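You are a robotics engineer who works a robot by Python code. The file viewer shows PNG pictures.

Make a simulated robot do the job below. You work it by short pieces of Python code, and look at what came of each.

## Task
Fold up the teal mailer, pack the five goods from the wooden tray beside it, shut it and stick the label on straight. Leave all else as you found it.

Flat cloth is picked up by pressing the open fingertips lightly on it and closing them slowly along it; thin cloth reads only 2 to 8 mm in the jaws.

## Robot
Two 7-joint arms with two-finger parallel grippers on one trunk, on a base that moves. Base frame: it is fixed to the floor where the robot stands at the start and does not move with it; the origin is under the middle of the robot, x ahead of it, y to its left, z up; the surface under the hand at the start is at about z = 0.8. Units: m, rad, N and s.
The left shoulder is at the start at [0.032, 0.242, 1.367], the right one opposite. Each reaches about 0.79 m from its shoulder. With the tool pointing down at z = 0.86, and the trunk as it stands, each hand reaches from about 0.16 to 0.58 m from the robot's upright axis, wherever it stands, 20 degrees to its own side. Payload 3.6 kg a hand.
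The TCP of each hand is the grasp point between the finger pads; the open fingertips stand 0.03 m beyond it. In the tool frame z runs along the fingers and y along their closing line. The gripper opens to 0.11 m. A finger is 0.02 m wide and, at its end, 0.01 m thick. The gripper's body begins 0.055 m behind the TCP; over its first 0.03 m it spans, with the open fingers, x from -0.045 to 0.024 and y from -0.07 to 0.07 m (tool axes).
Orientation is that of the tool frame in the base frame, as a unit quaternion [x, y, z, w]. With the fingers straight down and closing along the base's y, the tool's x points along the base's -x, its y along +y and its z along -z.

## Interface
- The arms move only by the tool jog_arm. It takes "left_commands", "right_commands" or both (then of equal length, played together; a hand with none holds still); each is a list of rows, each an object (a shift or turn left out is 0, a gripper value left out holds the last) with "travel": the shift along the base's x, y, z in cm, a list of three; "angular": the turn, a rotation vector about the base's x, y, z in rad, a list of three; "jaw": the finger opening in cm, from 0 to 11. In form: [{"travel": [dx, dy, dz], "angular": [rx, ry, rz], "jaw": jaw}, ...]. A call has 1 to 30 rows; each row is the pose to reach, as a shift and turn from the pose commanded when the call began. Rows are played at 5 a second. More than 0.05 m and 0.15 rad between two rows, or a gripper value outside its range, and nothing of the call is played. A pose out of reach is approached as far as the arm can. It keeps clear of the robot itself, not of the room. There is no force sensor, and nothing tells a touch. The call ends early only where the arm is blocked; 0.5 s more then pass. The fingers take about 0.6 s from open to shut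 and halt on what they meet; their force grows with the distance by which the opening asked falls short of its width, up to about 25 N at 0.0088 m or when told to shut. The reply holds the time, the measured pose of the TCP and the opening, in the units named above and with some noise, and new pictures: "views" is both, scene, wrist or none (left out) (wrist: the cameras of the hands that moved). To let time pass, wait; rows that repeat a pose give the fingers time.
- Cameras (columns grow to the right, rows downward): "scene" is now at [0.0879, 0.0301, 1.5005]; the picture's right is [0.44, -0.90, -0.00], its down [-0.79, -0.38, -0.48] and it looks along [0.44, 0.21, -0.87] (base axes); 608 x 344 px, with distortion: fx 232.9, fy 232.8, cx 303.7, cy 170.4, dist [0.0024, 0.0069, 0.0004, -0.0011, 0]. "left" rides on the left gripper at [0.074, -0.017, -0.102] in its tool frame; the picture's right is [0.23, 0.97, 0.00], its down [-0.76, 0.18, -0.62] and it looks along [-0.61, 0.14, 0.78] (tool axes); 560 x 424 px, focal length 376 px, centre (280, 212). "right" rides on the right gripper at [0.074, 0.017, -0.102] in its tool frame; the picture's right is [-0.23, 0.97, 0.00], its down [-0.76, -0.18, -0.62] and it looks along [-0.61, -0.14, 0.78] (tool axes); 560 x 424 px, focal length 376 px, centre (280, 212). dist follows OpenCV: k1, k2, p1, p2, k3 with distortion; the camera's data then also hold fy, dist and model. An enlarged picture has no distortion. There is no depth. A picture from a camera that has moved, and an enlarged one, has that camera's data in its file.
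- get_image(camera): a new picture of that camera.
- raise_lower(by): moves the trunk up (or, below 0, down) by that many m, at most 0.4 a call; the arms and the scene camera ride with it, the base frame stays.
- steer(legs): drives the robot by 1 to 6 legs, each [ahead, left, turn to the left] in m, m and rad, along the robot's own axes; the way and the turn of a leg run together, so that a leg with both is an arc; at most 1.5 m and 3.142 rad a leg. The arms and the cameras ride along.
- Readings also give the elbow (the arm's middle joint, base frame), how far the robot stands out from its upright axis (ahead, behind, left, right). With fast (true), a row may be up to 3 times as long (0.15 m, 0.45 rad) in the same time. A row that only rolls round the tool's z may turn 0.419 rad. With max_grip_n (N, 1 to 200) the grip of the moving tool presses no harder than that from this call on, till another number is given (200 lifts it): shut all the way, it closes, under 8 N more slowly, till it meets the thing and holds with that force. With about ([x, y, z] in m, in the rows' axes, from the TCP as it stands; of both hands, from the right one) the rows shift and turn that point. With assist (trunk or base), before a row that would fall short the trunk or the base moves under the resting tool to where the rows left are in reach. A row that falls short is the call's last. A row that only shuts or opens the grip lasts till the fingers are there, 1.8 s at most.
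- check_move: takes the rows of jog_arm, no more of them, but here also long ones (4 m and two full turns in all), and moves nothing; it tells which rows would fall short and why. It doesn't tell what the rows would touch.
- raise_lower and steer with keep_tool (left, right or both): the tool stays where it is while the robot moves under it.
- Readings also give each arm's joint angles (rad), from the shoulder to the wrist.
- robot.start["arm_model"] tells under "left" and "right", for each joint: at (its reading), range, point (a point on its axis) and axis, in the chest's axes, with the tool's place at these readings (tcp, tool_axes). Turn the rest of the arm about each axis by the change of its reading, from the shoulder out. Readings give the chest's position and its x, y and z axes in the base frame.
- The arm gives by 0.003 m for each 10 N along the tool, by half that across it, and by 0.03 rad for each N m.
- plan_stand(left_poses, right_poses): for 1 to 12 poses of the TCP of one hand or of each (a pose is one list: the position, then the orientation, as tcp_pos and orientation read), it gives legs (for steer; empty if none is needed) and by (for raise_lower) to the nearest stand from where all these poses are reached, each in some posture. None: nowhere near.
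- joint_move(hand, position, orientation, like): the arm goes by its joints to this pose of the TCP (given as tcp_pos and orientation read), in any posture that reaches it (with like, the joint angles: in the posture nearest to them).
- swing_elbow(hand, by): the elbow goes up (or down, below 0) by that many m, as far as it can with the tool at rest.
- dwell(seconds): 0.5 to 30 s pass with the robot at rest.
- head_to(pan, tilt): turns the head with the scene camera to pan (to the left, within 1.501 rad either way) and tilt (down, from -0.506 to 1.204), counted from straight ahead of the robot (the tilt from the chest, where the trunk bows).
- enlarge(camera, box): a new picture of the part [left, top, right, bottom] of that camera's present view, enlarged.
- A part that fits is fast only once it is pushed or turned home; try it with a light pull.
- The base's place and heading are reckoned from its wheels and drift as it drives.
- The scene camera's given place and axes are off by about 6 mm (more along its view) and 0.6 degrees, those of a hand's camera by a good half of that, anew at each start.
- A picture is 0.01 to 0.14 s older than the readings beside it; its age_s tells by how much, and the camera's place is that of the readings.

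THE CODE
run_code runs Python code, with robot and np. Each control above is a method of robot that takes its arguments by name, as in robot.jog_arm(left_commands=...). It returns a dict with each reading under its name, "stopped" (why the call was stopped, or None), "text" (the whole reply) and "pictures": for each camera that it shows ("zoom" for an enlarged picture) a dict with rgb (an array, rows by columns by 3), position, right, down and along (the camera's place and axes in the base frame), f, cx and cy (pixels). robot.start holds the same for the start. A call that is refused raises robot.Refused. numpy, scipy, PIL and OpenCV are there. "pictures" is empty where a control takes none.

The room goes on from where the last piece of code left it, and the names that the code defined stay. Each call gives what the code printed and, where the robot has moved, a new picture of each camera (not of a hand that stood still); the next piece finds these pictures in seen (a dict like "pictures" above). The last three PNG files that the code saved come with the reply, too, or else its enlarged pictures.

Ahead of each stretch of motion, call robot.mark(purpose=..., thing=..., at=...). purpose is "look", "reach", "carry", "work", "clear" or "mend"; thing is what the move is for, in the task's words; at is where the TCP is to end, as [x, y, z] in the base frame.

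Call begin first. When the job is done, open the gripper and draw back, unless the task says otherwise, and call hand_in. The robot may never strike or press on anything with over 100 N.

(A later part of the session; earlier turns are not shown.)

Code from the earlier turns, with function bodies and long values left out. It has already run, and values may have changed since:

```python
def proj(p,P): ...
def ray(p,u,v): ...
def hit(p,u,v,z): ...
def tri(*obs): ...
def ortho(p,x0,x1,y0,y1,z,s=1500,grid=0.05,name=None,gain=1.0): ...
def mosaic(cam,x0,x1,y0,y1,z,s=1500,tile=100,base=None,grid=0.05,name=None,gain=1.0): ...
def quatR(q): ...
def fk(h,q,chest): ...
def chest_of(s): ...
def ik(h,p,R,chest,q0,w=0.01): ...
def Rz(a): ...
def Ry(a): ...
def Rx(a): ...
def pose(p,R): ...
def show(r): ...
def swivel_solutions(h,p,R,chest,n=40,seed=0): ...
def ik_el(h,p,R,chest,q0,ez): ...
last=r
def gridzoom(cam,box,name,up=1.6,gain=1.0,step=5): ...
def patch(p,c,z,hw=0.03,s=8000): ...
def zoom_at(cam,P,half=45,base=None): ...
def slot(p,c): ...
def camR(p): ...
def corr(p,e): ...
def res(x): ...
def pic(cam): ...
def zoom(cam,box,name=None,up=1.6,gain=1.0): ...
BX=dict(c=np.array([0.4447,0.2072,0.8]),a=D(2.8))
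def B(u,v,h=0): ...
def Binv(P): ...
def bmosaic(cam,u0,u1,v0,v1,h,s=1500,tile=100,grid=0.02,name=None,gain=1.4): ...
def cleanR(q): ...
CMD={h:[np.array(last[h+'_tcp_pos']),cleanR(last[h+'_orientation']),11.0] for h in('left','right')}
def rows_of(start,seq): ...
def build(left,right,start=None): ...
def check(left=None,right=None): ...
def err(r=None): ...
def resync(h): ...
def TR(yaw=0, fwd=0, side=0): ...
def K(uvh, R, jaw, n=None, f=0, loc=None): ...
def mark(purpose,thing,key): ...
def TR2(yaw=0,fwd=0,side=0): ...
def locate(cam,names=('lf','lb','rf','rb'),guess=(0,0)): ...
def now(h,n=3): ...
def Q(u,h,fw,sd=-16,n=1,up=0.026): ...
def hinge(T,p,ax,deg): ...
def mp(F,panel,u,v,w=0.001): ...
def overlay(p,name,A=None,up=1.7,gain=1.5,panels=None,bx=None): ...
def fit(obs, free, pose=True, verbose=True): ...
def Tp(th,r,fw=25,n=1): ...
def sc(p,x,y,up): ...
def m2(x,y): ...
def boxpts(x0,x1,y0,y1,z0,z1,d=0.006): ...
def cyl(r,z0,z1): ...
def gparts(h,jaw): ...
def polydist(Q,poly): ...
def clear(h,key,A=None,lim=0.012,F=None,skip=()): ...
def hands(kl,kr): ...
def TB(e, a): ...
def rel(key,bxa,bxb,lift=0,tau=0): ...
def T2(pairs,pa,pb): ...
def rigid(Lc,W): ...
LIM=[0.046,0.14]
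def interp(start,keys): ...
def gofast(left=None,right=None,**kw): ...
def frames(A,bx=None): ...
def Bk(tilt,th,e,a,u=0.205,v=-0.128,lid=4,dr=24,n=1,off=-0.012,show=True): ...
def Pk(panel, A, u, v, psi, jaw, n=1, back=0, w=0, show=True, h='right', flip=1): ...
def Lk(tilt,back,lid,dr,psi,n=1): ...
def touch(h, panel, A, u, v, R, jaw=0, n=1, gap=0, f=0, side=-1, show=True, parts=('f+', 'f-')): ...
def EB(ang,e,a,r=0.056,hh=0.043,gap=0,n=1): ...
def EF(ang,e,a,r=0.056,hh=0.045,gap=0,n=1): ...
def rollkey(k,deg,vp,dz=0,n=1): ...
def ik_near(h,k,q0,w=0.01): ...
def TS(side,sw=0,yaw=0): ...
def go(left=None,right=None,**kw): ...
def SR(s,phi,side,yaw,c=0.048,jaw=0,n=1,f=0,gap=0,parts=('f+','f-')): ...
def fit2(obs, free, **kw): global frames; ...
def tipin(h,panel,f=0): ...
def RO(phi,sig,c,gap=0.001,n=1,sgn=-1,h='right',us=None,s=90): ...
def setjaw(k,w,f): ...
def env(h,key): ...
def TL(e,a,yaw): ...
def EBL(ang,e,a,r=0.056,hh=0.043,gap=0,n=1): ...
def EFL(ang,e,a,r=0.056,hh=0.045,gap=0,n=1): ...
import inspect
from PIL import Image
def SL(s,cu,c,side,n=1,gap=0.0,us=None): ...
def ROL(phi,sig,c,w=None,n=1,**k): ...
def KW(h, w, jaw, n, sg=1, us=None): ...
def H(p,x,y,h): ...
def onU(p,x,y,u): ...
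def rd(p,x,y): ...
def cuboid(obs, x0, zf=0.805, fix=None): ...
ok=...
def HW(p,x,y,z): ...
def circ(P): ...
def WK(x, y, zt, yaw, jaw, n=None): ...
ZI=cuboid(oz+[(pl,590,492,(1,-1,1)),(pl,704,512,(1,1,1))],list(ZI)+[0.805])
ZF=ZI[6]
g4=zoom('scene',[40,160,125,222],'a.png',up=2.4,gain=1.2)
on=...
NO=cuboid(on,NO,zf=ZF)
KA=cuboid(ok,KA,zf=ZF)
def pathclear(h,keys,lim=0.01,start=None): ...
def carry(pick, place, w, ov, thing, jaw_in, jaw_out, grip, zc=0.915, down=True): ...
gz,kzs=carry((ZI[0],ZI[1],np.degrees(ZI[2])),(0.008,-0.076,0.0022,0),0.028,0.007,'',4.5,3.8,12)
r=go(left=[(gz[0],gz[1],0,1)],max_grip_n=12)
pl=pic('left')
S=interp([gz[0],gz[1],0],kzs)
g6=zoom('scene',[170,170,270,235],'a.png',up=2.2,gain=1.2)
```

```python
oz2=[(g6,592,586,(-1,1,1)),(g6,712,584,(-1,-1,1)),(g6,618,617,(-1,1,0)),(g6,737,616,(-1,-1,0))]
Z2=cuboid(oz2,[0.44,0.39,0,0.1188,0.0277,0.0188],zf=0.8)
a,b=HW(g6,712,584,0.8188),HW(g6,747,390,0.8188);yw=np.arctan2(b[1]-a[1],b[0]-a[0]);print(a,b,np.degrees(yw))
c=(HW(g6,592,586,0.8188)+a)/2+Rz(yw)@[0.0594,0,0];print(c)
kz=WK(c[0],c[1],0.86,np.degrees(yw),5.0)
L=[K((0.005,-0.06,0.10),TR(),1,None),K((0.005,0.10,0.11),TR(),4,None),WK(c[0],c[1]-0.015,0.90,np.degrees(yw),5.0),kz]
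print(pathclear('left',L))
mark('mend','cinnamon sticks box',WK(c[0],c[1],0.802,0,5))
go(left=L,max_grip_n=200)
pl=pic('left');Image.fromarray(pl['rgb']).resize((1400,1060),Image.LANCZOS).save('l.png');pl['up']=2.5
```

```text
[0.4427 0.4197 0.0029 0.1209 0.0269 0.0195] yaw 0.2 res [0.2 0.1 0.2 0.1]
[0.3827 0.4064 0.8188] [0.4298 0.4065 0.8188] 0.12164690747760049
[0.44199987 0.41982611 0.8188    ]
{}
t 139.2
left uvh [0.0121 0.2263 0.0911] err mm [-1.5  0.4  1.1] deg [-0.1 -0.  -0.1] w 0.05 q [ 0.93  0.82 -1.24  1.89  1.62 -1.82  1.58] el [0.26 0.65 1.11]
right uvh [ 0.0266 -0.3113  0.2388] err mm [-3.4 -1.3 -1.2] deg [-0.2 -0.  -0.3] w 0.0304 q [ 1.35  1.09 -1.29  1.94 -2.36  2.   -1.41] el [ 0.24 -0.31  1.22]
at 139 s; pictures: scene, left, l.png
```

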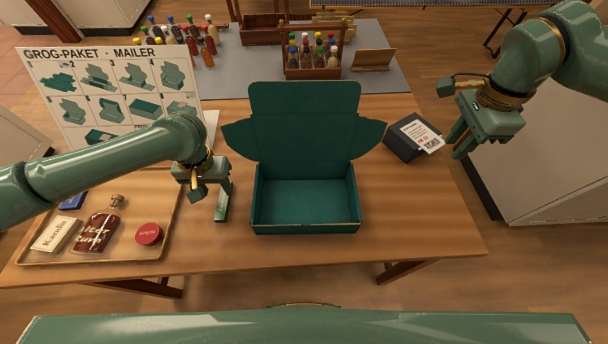

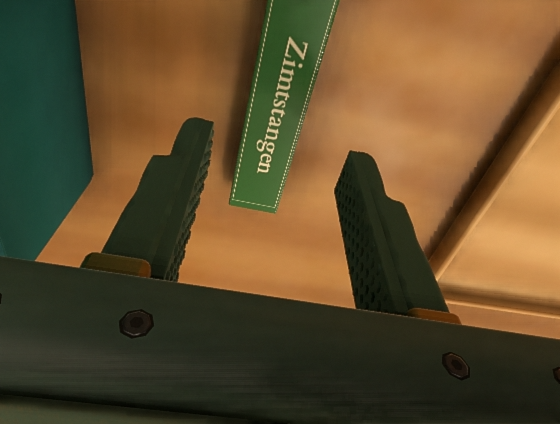

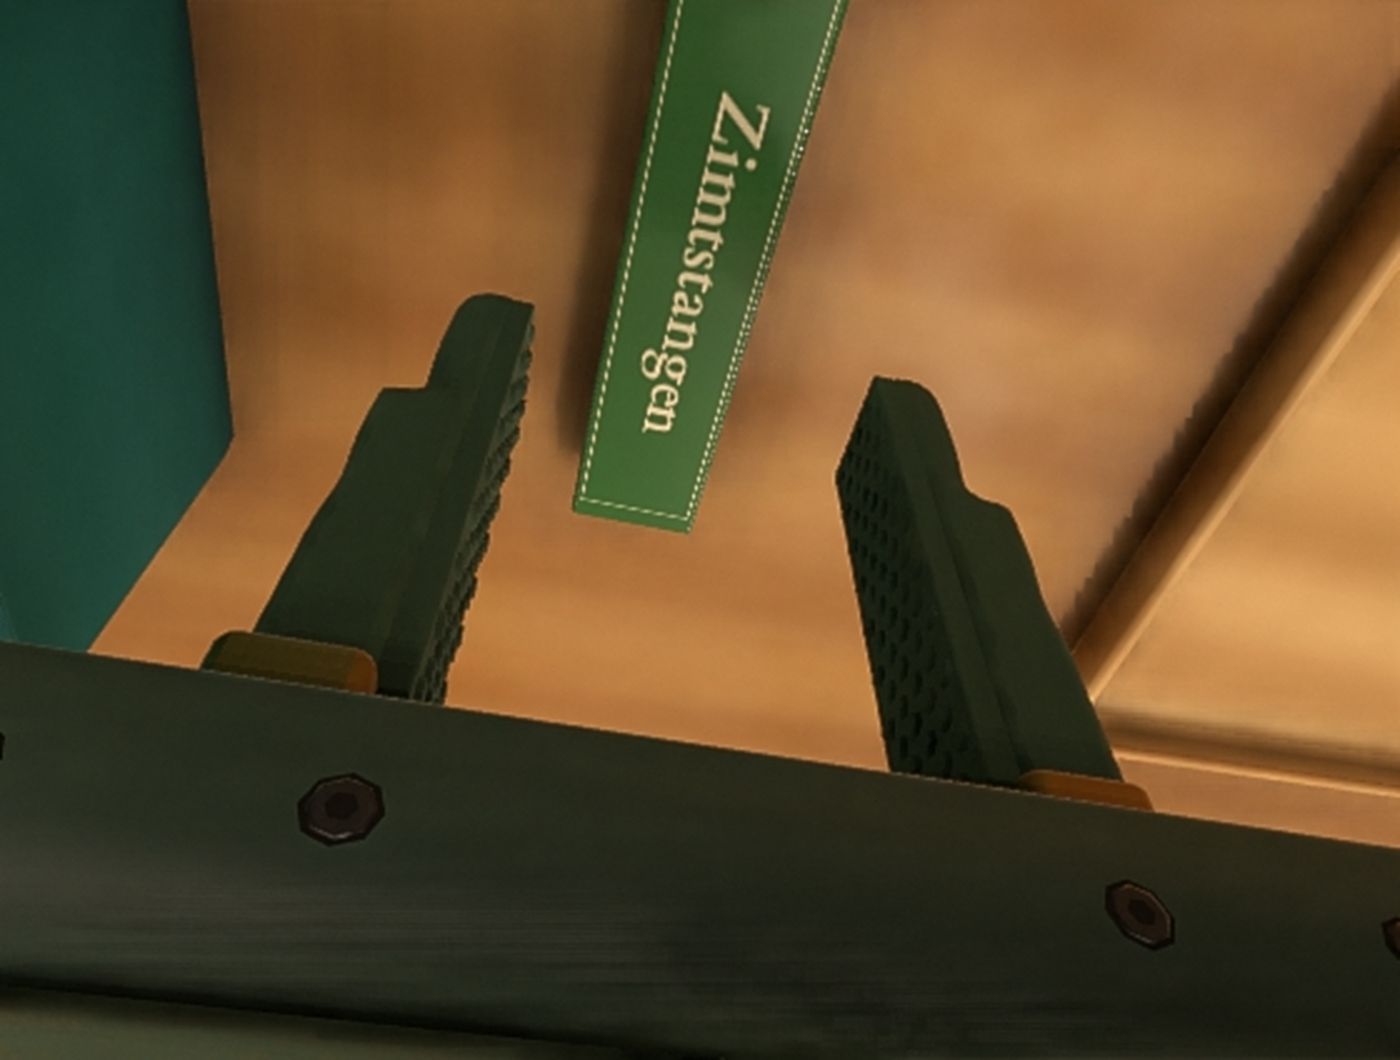

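```python
a,b=HW(pl,572,511,0.8188),HW(pl,690,533,0.8188);print(a,b,(a+b)/2-[0.0594,0,0])
g=WK(c[0]+0.001,c[1],0.8015,0.2,4.5)
mark('mend','cinnamon sticks box',g)
go(left=[(g[0]+[0,0,0.012],g[1],4.5,1),(g[0],g[1],4.5,1),(g[0],g[1],0,1)])
p_a=zoom('left',[180,0,400,230],'a.png',up=1.6,gain=1.5)
up_=(g[0]+[0,0,0.035],g[1],0,1)
mark('carry','cinnamon sticks box',K((0.008,-0.076,0.004),TR(),0))
go(left=[up_])
p_b=zoom('left',[180,0,400,230],'b.png',up=1.6,gain=1.5)
import time;time.sleep(1.0)
p_c=zoom('left',[180,0,400,230],'c.png',up=1.6,gain=1.5)
```

```text
[0.5031 0.4042 0.8188] [0.5034 0.4317 0.8188] [0.44385 0.41795 0.8188 ]
t 141.3
left uvh [0.0145 0.2244 0.0326] err mm [-0.1 -1.5  1.1] deg [-0.1 -0.   0.1] w 0.0266 q [ 0.82  0.74 -1.22  1.74  1.46 -1.7   1.47] el [0.26 0.63 1.08]
right uvh [ 0.0268 -0.3112  0.2386] err mm [-3.2 -1.2 -1.4] deg [-0.2  0.2 -0.3] w 0.0304 q [ 1.35  1.1  -1.28  1.94 -2.36  2.   -1.41] el [ 0.24 -0.31  1.22]
t 142.0
left uvh [0.014  0.224  0.0673] err mm [-0.6 -1.9  0.8] deg [-0.1 -0.   0.1] w 0.0266 q [ 0.88  0.78 -1.22  1.83  1.56 -1.79  1.54] el [0.27 0.65 1.1 ]
right uvh [ 0.0268 -0.3113  0.2386] err mm [-3.2 -1.3 -1.4] deg [-0.2  0.2 -0.3] w 0.0304 q [ 1.35  1.1  -1.29  1.94 -2.36  2.   -1.41] el [ 0.24 -0.31  1.22]
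at 142 s; pictures: scene, left, a.png, b.png, c.png
```

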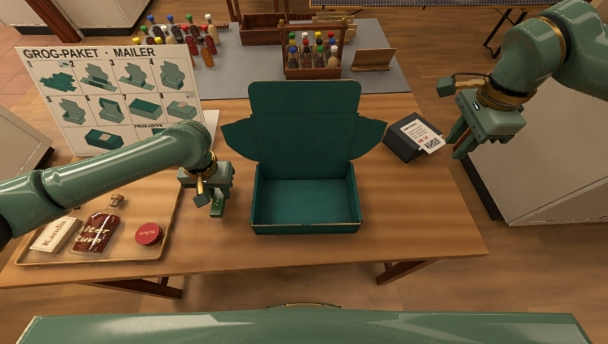

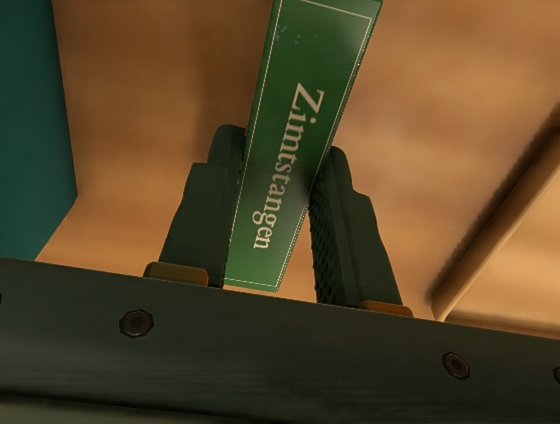

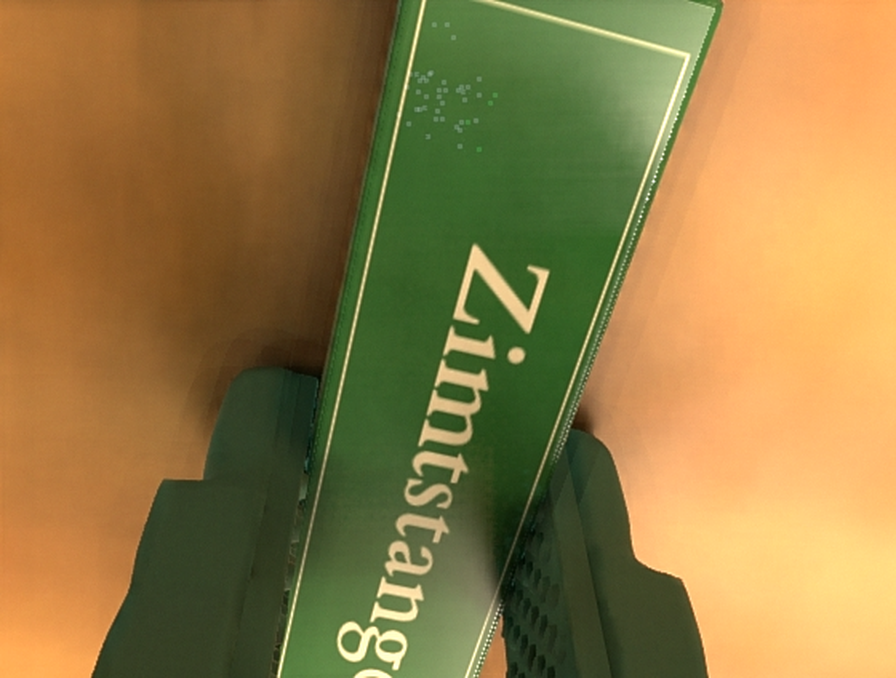

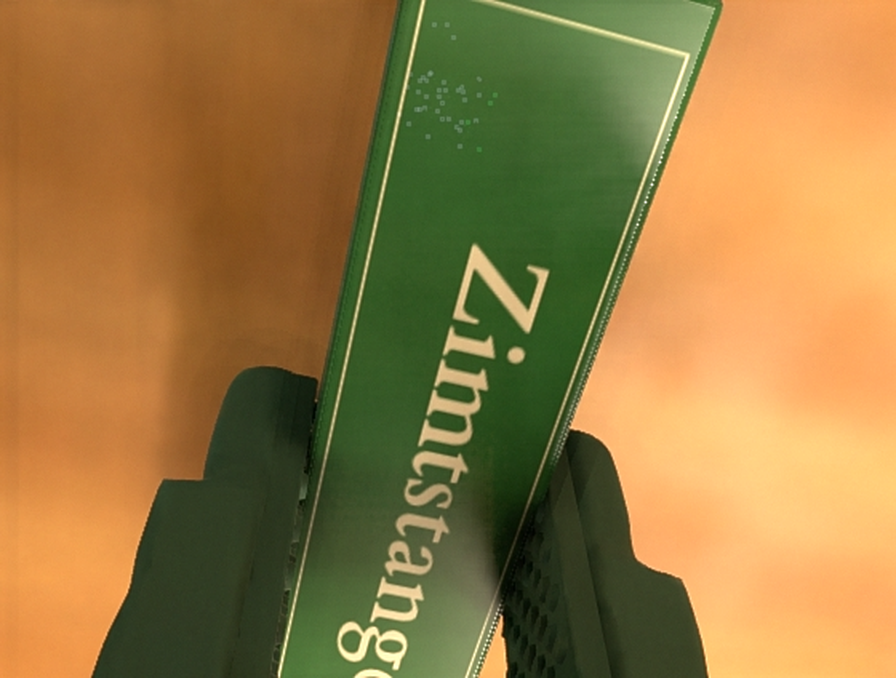

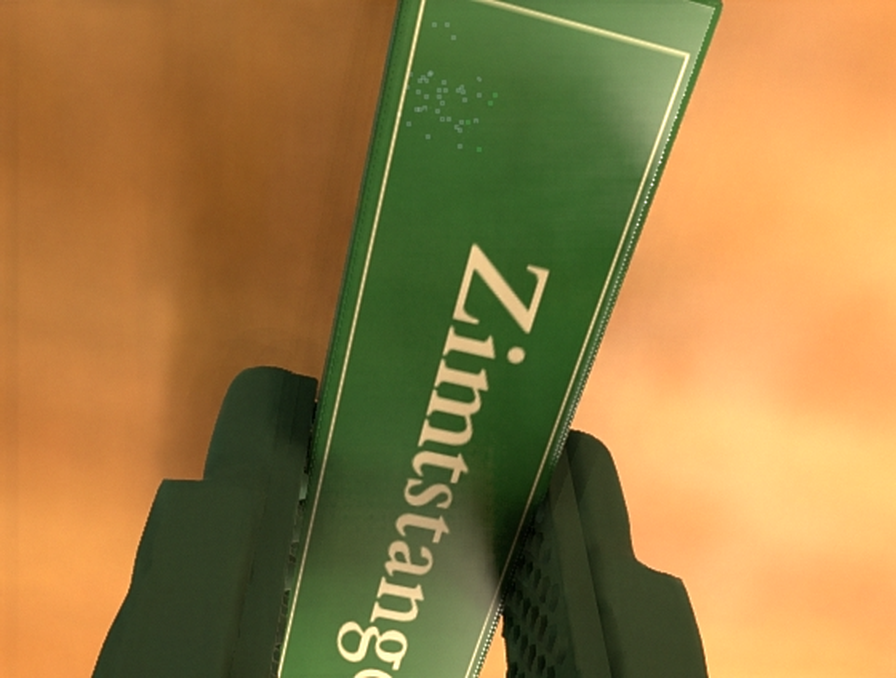

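```python
ks=[K((0.010,0.205,0.085),TR(),0),K((0.008,0.165,0.112),TR(),0),K((0.008,-0.05,0.110),TR(),0),K((0.008,-0.074,0.08),TR(),0,1),K((0.008,-0.074,0.018),TR(),0),K((0.008,-0.074,0.004),TR(),0,2)]
mark('carry','cinnamon sticks box',ks[-1])
r=go(left=ks)
pl=pic('left');overlay(pl,'l.png',up=2,gain=1.8)
```

```text
t 145.1
left uvh [ 0.0064 -0.0773  0.0348] err mm [-1.6 -3.3  0.8] deg [-0.1 -0.1 -0.1] w 0.0266 q [ 0.99 -0.1  -1.45  1.16  1.44 -1.76  1.81] el [0.33 0.38 1.07]
right uvh [ 0.0267 -0.3115  0.2386] err mm [-3.3 -1.5 -1.4] deg [-0.2 -0.  -0.3] w 0.0304 q [ 1.35  1.09 -1.29  1.94 -2.36  2.   -1.41] el [ 0.24 -0.31  1.22]
at 145 s; pictures: scene, left, l.png
```

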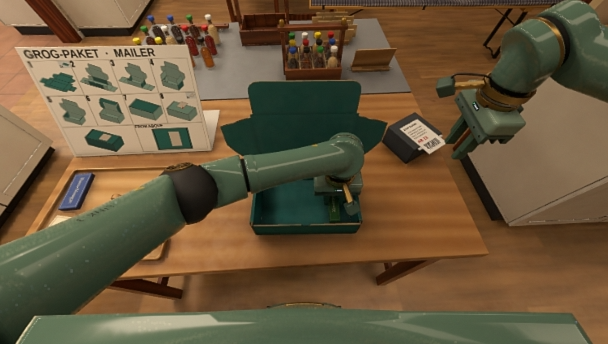

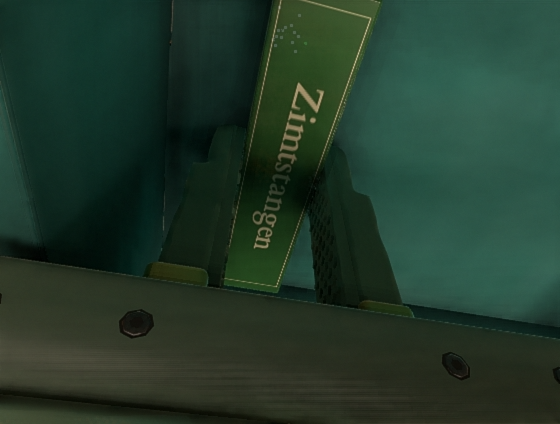

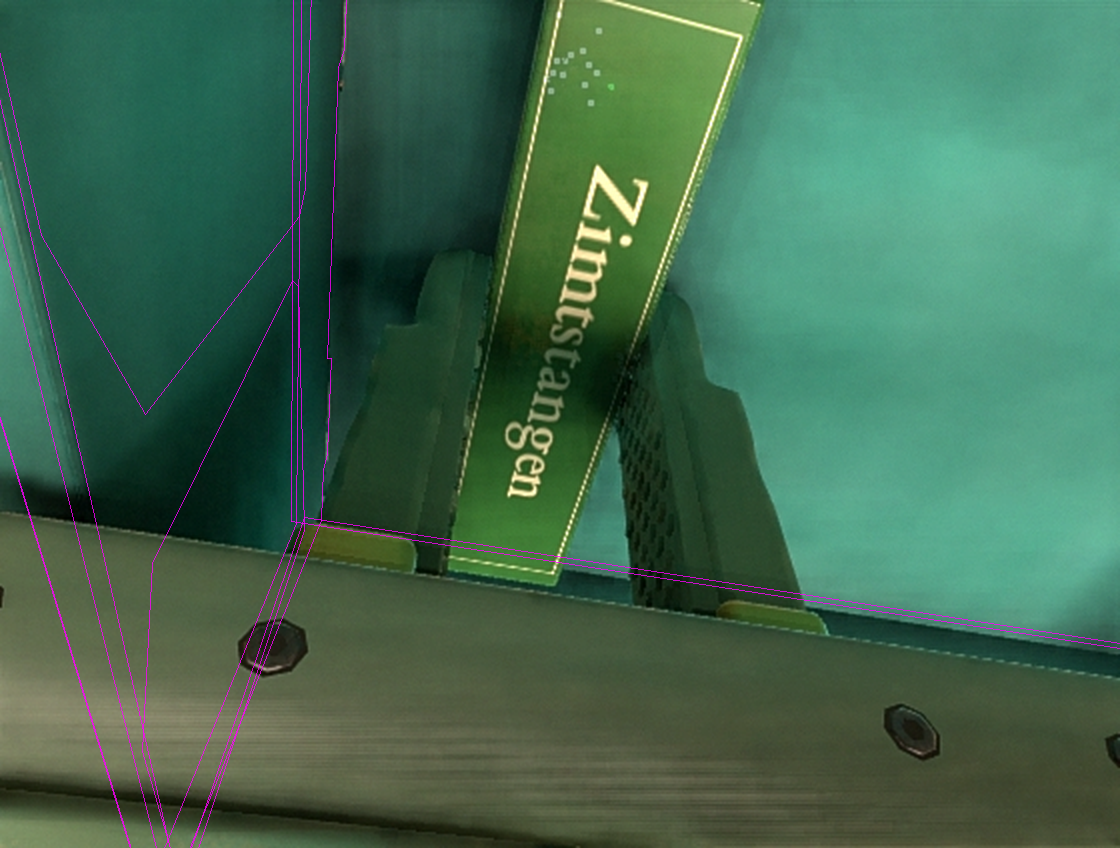

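```python
k0=CMD['left'];mark('clear','cinnamon sticks box',k0)
go(left=[(k0[0],k0[1],3.6,1)],quiet=True)
kk=WK(KA[0],KA[1],0.86,np.degrees(KA[2]),7.0)
L=[K((0.006,-0.072,0.075),TR(),3.6),K((0.0,-0.03,0.112),TR(),4),K((-0.02,0.18,0.112),TR(-3),7),WK(KA[0]+0.008,KA[1]-0.04,0.885,-10,7),kk]
print(pathclear('left',L,lim=0.006))
mark('reach','rock sugar box',WK(KA[0],KA[1],ZF+0.002,0,7))
go(left=L)
pl=pic('left');Image.fromarray(pl['rgb']).resize((1400,1060),Image.LANCZOS).save('l.png');pl['up']=2.5
```

```text
{}
t 150.3
left uvh [-0.0743  0.6197  0.0936] err mm [-1.9 -0.2  3.6] deg [-0.1  0.1  0.3] w 0.0696 q [ 0.62  1.54 -1.11  1.44  1.96 -1.17  0.02] el [0.11 0.75 1.24]
right uvh [ 0.0266 -0.311   0.2388] err mm [-3.4 -1.  -1.2] deg [-0.2  0.1 -0.3] w 0.0304 q [ 1.35  1.1  -1.29  1.94 -2.36  2.   -1.41] el [ 0.24 -0.31  1.22]
at 150 s; pictures: scene, left, l.png
```

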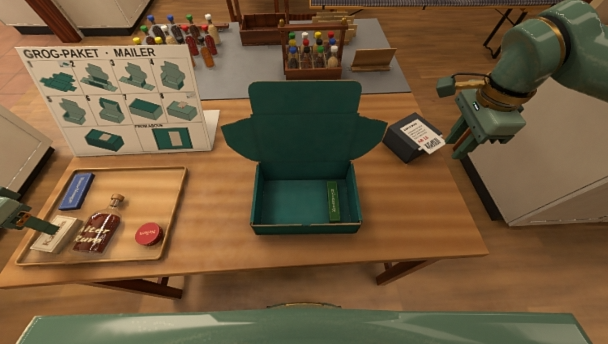

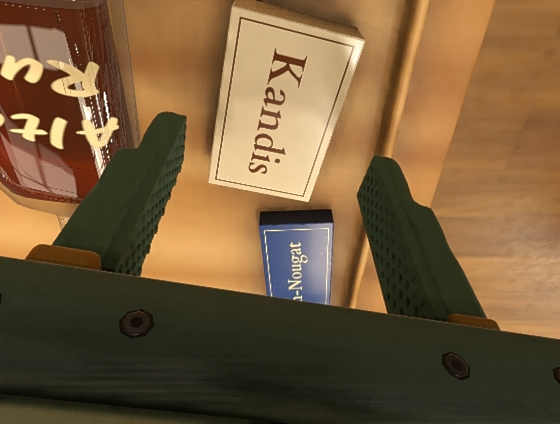

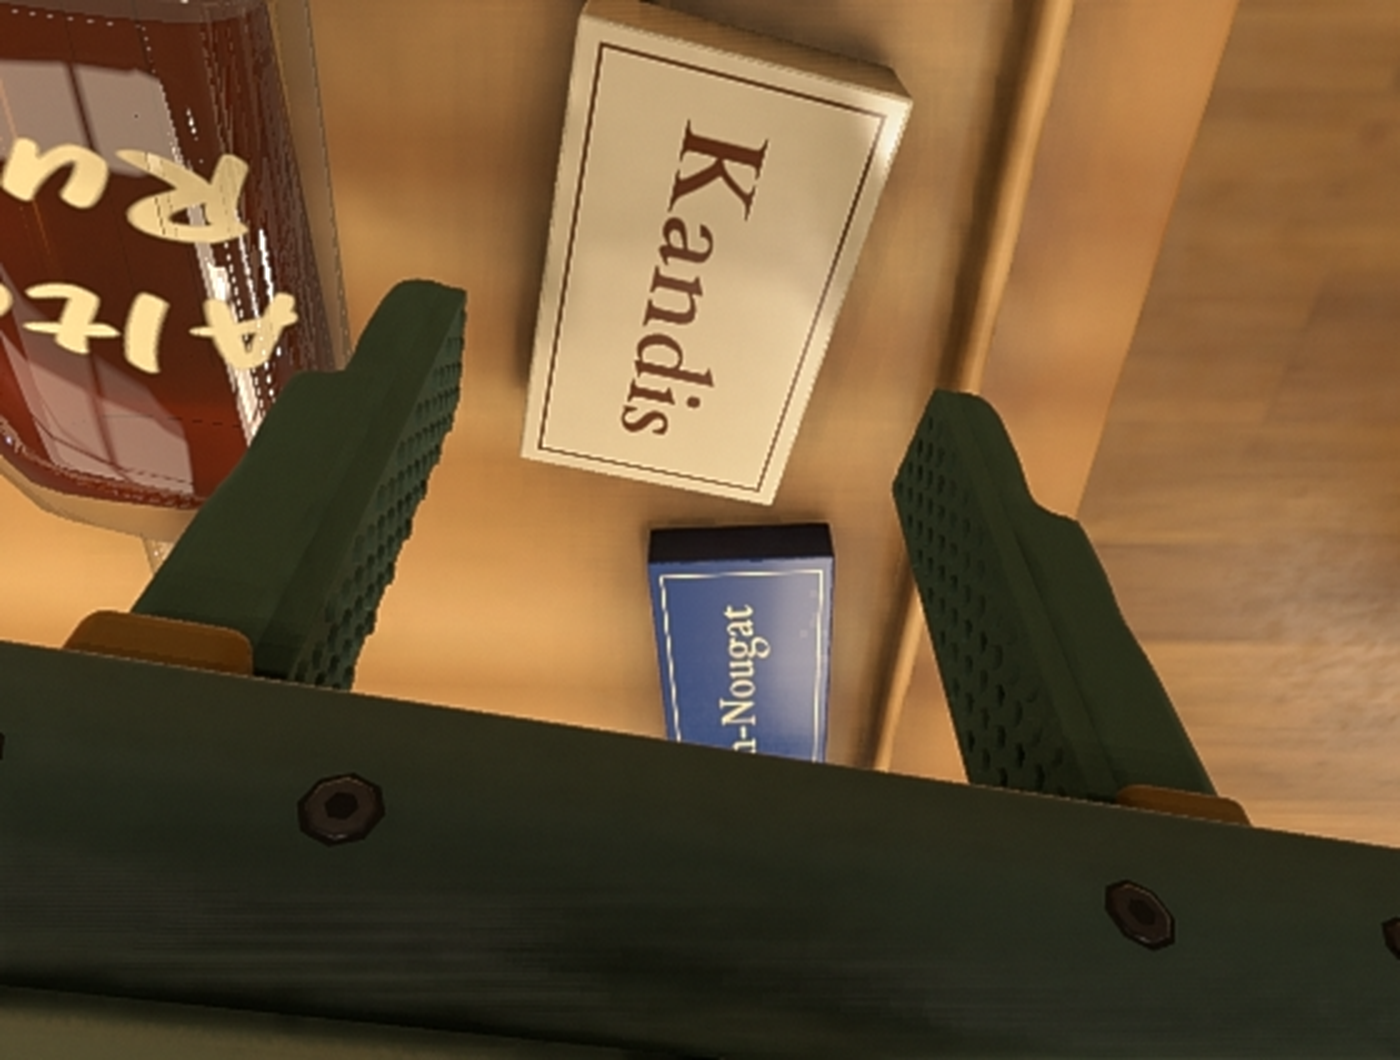

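```python
ok2=[(pl,521,456,(1,-1,1)),(pl,772,505,(1,1,1)),(pl,913,102,(-1,1,1)),(pl,580,18,(-1,-1,1))]
KA2=cuboid(ok+ok2,list(KA)+[ZF])
NO2=cuboid(on+[(pl,648,563,(-1,-1,1)),(pl,834,560,(-1,1,1)),(pl,651,529,(-1,-1,0)),(pl,829,524,(-1,1,0))],list(NO)+[ZF])
print('rim',[HW(pl,x,y,0.816) for x,y in[(1058,0),(975,350),(885,765)]],'foot',[HW(pl,x,y,ZF) for x,y in[(990,100),(940,340),(880,650)]])
print('flask edge',[HW(pl,x,y,0.82) for x,y in[(310,0),(348,360)]])
pK=pl
zm=zoom('scene',[235,140,375,245],'s.png',up=2,gain=1.6);zm['up']=2;overlay(zm,'s.png',up=2,gain=1.6)
```

```text
[ 0.3527  0.8117 -0.1793  0.0843  0.0545  0.0206  0.806 ] yaw -10.3 res [0.4 0.5 0.4 0.3 0.  0.  0.  0.3 0.3 0.4]
[0.4754 0.8315 0.0986 0.1084 0.0443 0.0133 0.8056] yaw 5.6 res [0.8 0.7 0.2 0.3 0.7 0.2 0.2 1.1 0.3 0.7]
rim [array([0.3021, 0.8693, 0.816 ]), array([0.3655, 0.8704, 0.816 ]), array([0.5007, 0.875 , 0.816 ])] foot [array([0.3205, 0.8654, 0.8044]), array([0.3693, 0.8662, 0.8044]), array([0.4648, 0.8692, 0.8044])]
flask edge [array([0.3075, 0.7484, 0.82  ]), array([0.3721, 0.7427, 0.82  ])]
at 150 s; pictures: s.png
```

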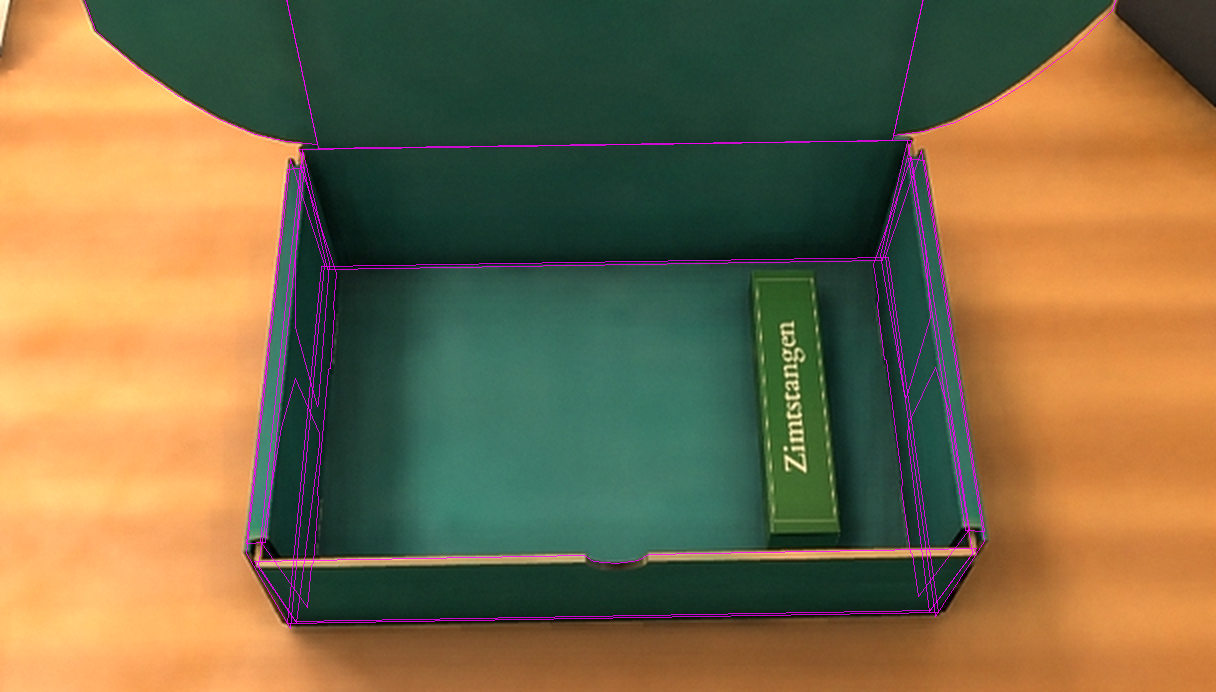

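```python
g=WK(KA2[0]+0.0015,KA2[1],0.805,-10.4,6.8)
go(left=[(g[0]+[0,0,0.012],g[1],6.8,1),(g[0],g[1],6.8,1),(g[0],g[1],0,1)])
w=last['left_gripper_width'];assert 0.05<w<0.056,w
ov=last['left_tcp_pos'][2]-0.03-0.8055;print('ov',ov)
ks=[(g[0]+[0,0,0.035],g[1],0,1),WK(0.36,0.775,0.872,-9,0),WK(0.40,0.52,0.905,-3,0),K((0.008,0.19,0.114),TR(),0),K((0.028,0.01,0.110),TR(),0),K((0.032,-0.014,0.08),TR(),0,1),K((0.032,-0.014,0.018),TR(),0),K((0.032,-0.014,0.0022+ov-0.0008),TR(),0,2)]
print(pathclear('left',[(k[0],k[1],5.4,k[3]) for k in ks],lim=0.008,start=[g[0],g[1],5.4]))
mark('carry','rock sugar box',ks[-1])
go(left=ks)
pl=pic('left');overlay(pl,'l.png',up=2,gain=1.6)
```

```text
t 151.8
left uvh [-0.074   0.6183  0.0361] err mm [-2.8 -0.2  1.1] deg [-0.2  0.1  0.1] w 0.0545 q [ 0.57  1.42 -1.13  1.29  1.9  -1.08 -0.06] el [0.13 0.75 1.2 ]
right uvh [ 0.0267 -0.3111  0.2387] err mm [-3.3 -1.1 -1.3] deg [-0.3  0.2 -0.3] w 0.0304 q [ 1.35  1.09 -1.29  1.94 -2.36  2.   -1.41] el [ 0.24 -0.31  1.22]
ov 0.0005999999999999339
{'f+:base': 0, 'f-:base': 0}
t 156.5
left uvh [ 0.0334 -0.0152  0.034 ] err mm [ 1.4 -1.2  2. ] deg [-0.2 -0.   0.2] w 0.0 q [ 0.98  0.07 -1.38  1.27  1.44 -1.78  1.73] el [0.33 0.43 1.07]
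right uvh [ 0.0266 -0.3111  0.2389] err mm [-3.4 -1.1 -1.1] deg [-0.2  0.1 -0.3] w 0.0304 q [ 1.32  1.09 -1.25  1.94 -2.38  2.02 -1.43] el [ 0.24 -0.31  1.21]
at 157 s; pictures: scene, left, l.png
```

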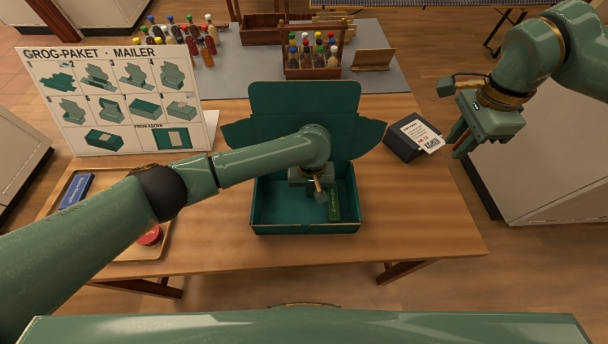

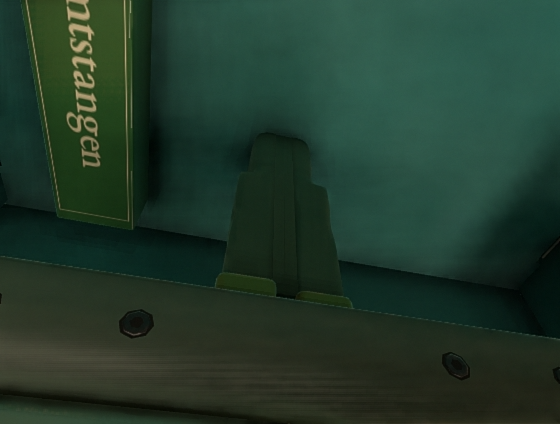

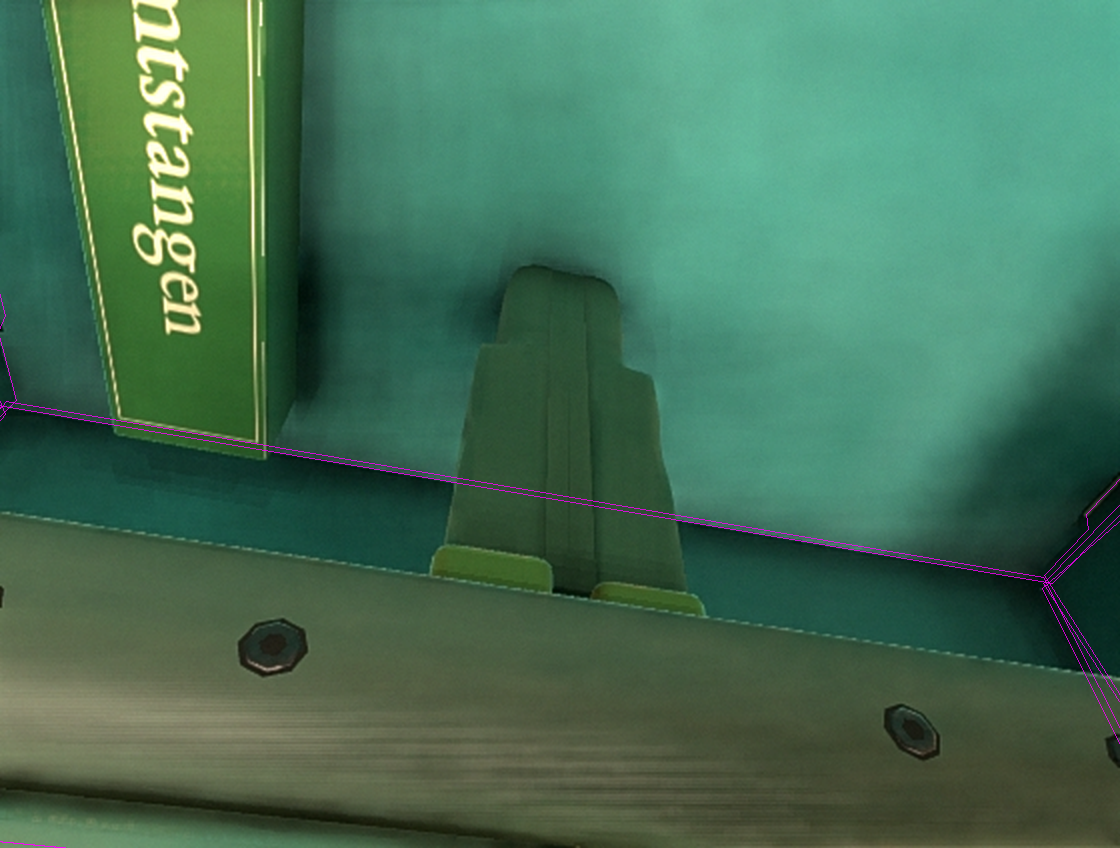

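```python
print(last['text'])
g7=zoom('scene',[0,150,270,300],'a.png',up=2.4,gain=1.2);g7['up']=2.4
```

```text
time: 156.5
left_tcp_pos: [0.4637, 0.1789, 0.834]
left_orientation: [-0.006, 1.0, -0.002, 0.0]
left_gripper_width: 0.0
left_joint angles: [0.977, 0.072, -1.384, 1.271, 1.44, -1.782, 1.733]
left_elbow: [0.3287, 0.4324, 1.0668]
right_tcp_pos: [0.4592, -0.1171, 1.0389]
right_orientation: [0.706, 0.708, -0.002, 0.001]
right_gripper_width: 0.0304
right_joint angles: [1.318, 1.091, -1.248, 1.944, -2.382, 2.019, -1.428]
right_elbow: [0.2412, -0.3076, 1.213]
left joints allow a turn about the tool's z of: [4.712, -1.222]
trunk travel left (down, up): [-0.376, 0.387]
robot x, y, heading: [0.0296, 0.2005, -0.005]
stands out: [0.486, 0.305, 0.304, 0.577]
chest position: [0.0638, 0.1997, 1.2634]
chest axes: [[0.9961, -0.0053, -0.0881], [0.0053, 1.0, 0.0], [0.0881, -0.0005, 0.9961]]
head pan, tilt: [0.0, 0.998]
at 157 s; pictures: a.png
```

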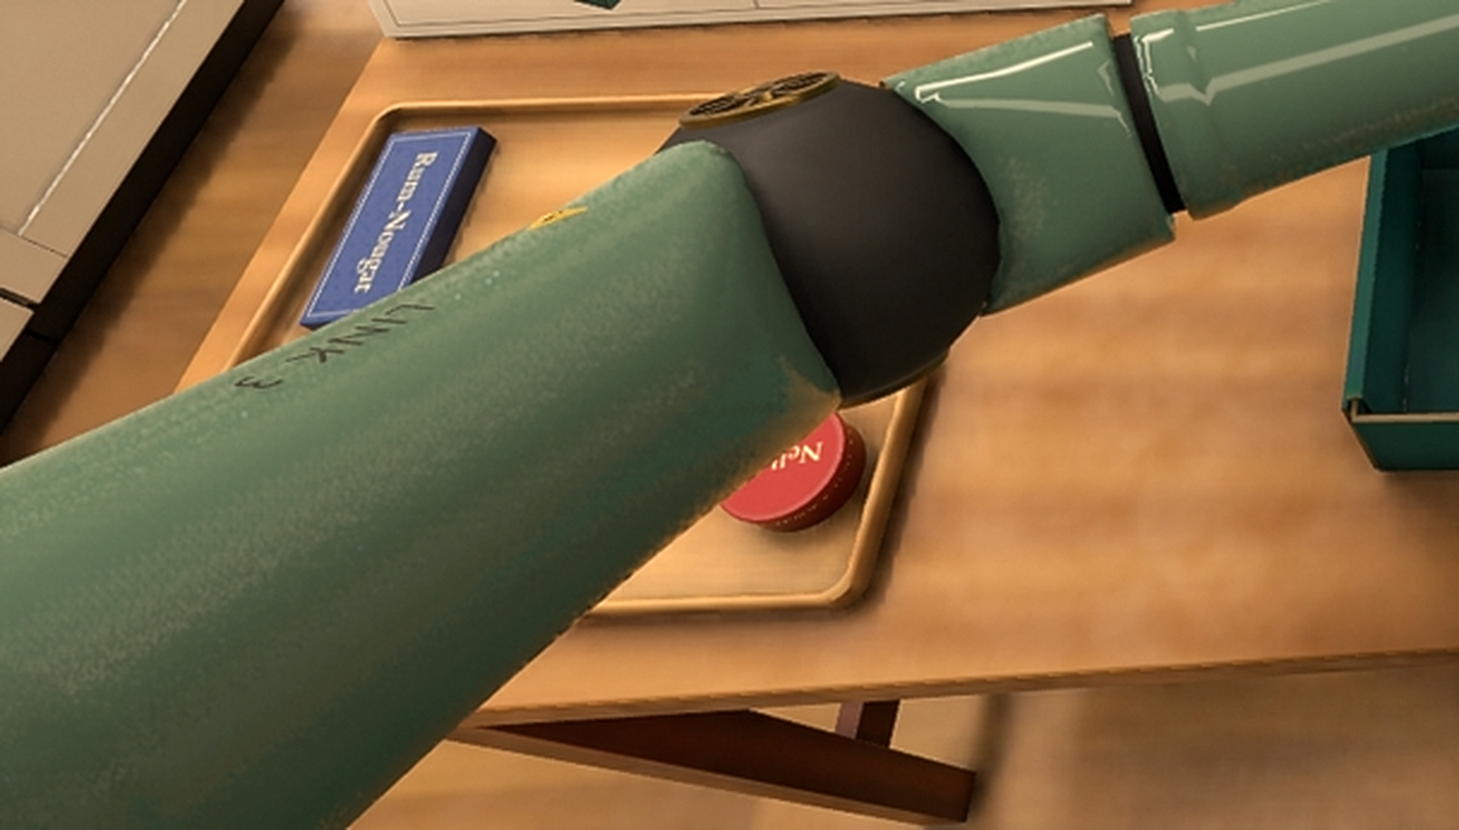

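```python
L=[K((0.028,-0.012,0.075),TR(),0),K((0.015,0.03,0.115),TR(),2),K((-0.01,0.19,0.125),TR(-3),7),WK(0.38,0.60,0.93,-8,7)]
mark('mend','rock sugar box',WK(KA[0],KA[1],ZF+0.002,0,7))
go(left=L)
g7=zoom('scene',[10,155,200,275],'a.png',up=2.4,gain=1.2);g7['up']=2.4
pl=pic('left');Image.fromarray(pl['rgb']).resize((1400,1060),Image.LANCZOS).save('l.png');pl['up']=2.5
```

```text
t 159.7
left uvh [-0.0446  0.4075  0.1633] err mm [2.4 1.  3.3] deg [-0.4 -0.2  0.2] w 0.0694 q [ 0.8   1.44 -1.02  2.08  1.82 -1.61  0.99] el [0.14 0.75 1.22]
right uvh [ 0.0269 -0.3114  0.2384] err mm [-3.1 -1.4 -1.6] deg [-0.2  0.2 -0.3] w 0.0304 q [ 1.32  1.09 -1.25  1.94 -2.38  2.02 -1.43] el [ 0.24 -0.31  1.21]
at 160 s; pictures: scene, left, a.png, l.png
```

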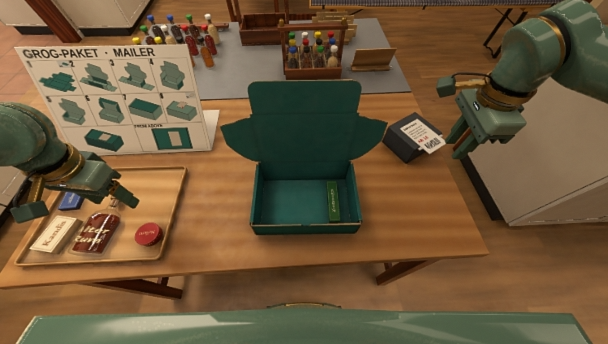

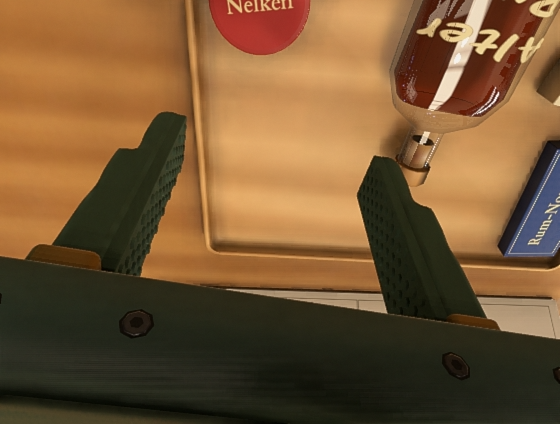

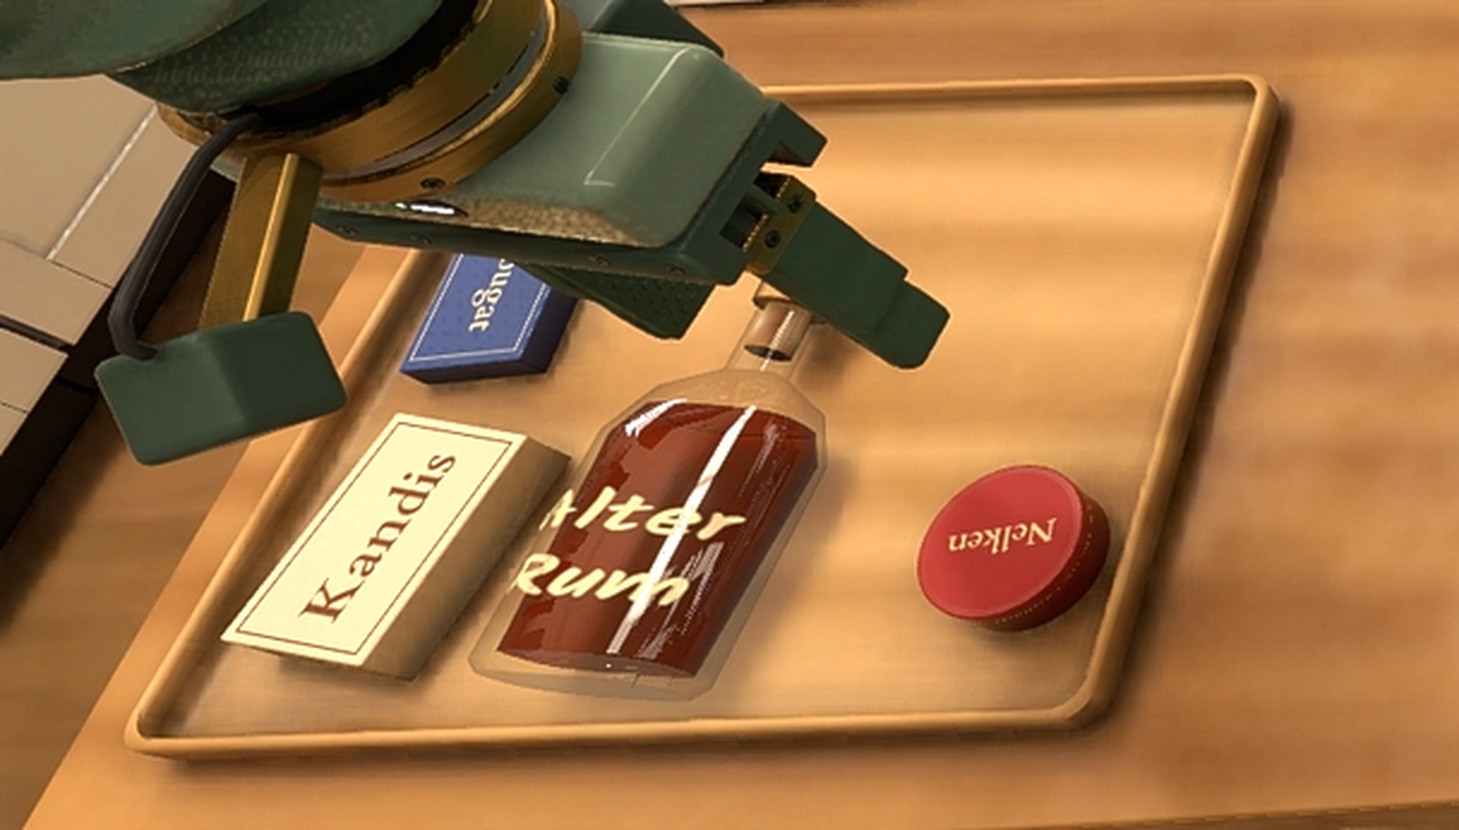

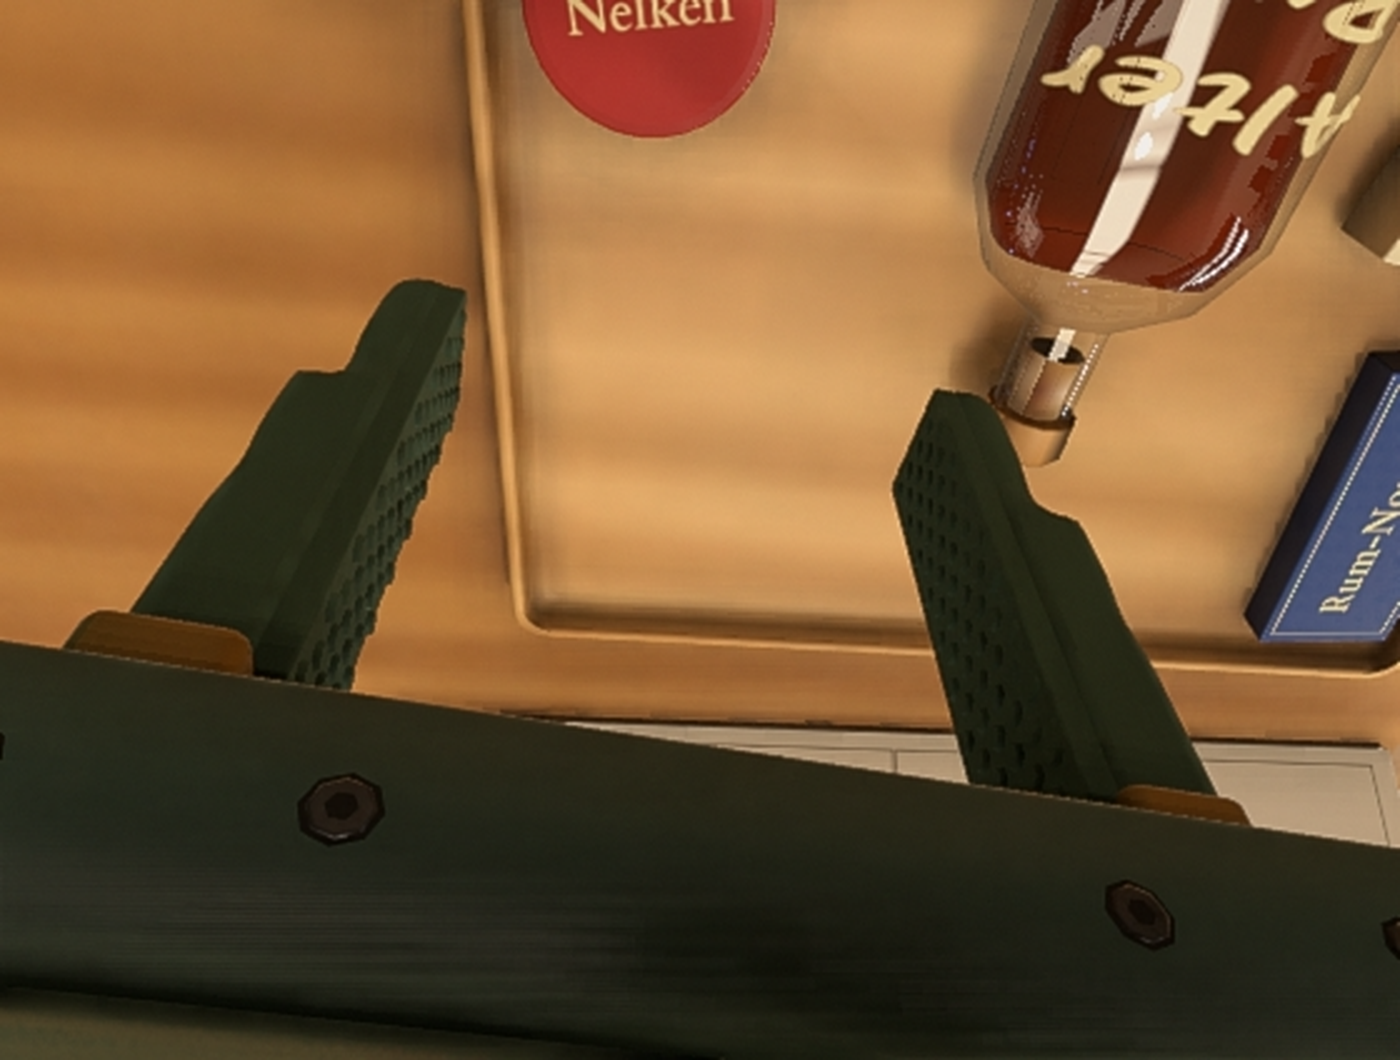

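```python
ok3=[(g7,396,413,(1,1,1)),(g7,527,435,(1,-1,1)),(g7,361,667,(-1,-1,1)),(g7,220,637,(-1,1,1)),(g7,572,457,(1,-1,0)),(g7,414,681,(-1,-1,0))]
KA3=cuboid(ok3,KA,zf=ZF);print('moved mm',((KA3-KA)[:3]*1000).round(1))
pT=pl;gT=g7
c=KA2[:2]+(KA3-KA)[:2]
g=WK(c[0]+0.002,c[1],0.8065,-10.4,6.8)
mark('mend','rock sugar box',g)
go(left=[WK(c[0]+0.006,c[1]-0.04,0.875,-10.4,6.8),WK(c[0]+0.002,c[1],0.845,-10.4,6.8),(g[0]+[0,0,0.01],g[1],6.8,1),(g[0],g[1],6.8,1)],quiet=True)
go(left=[(g[0],g[1],0,1)])
p_a=zoom('left',[130,0,450,270],'a.png',up=1.6,gain=1.2)
```

```text
[ 0.3526  0.8125 -0.1782  0.0845  0.0551  0.0213] yaw -10.2 res [0.1 0.4 0.5 0.5 0.2 0.1]
moved mm [-0.4 -0.7  0.4]
t 163.4
left uvh [-0.0702  0.6166  0.0351] err mm [ 0.9 -1.2 -1.4] deg [-0.2 -0.1  0.1] w 0.0542 q [ 0.57  1.42 -1.12  1.3   1.9  -1.08 -0.05] el [0.13 0.75 1.2 ]
right uvh [ 0.027  -0.3107  0.2386] err mm [-3.  -0.7 -1.4] deg [-0.3  0.2 -0.3] w 0.0304 q [ 1.32  1.09 -1.25  1.94 -2.38  2.02 -1.43] el [ 0.24 -0.31  1.21]
at 163 s; pictures: scene, left, a.png
```

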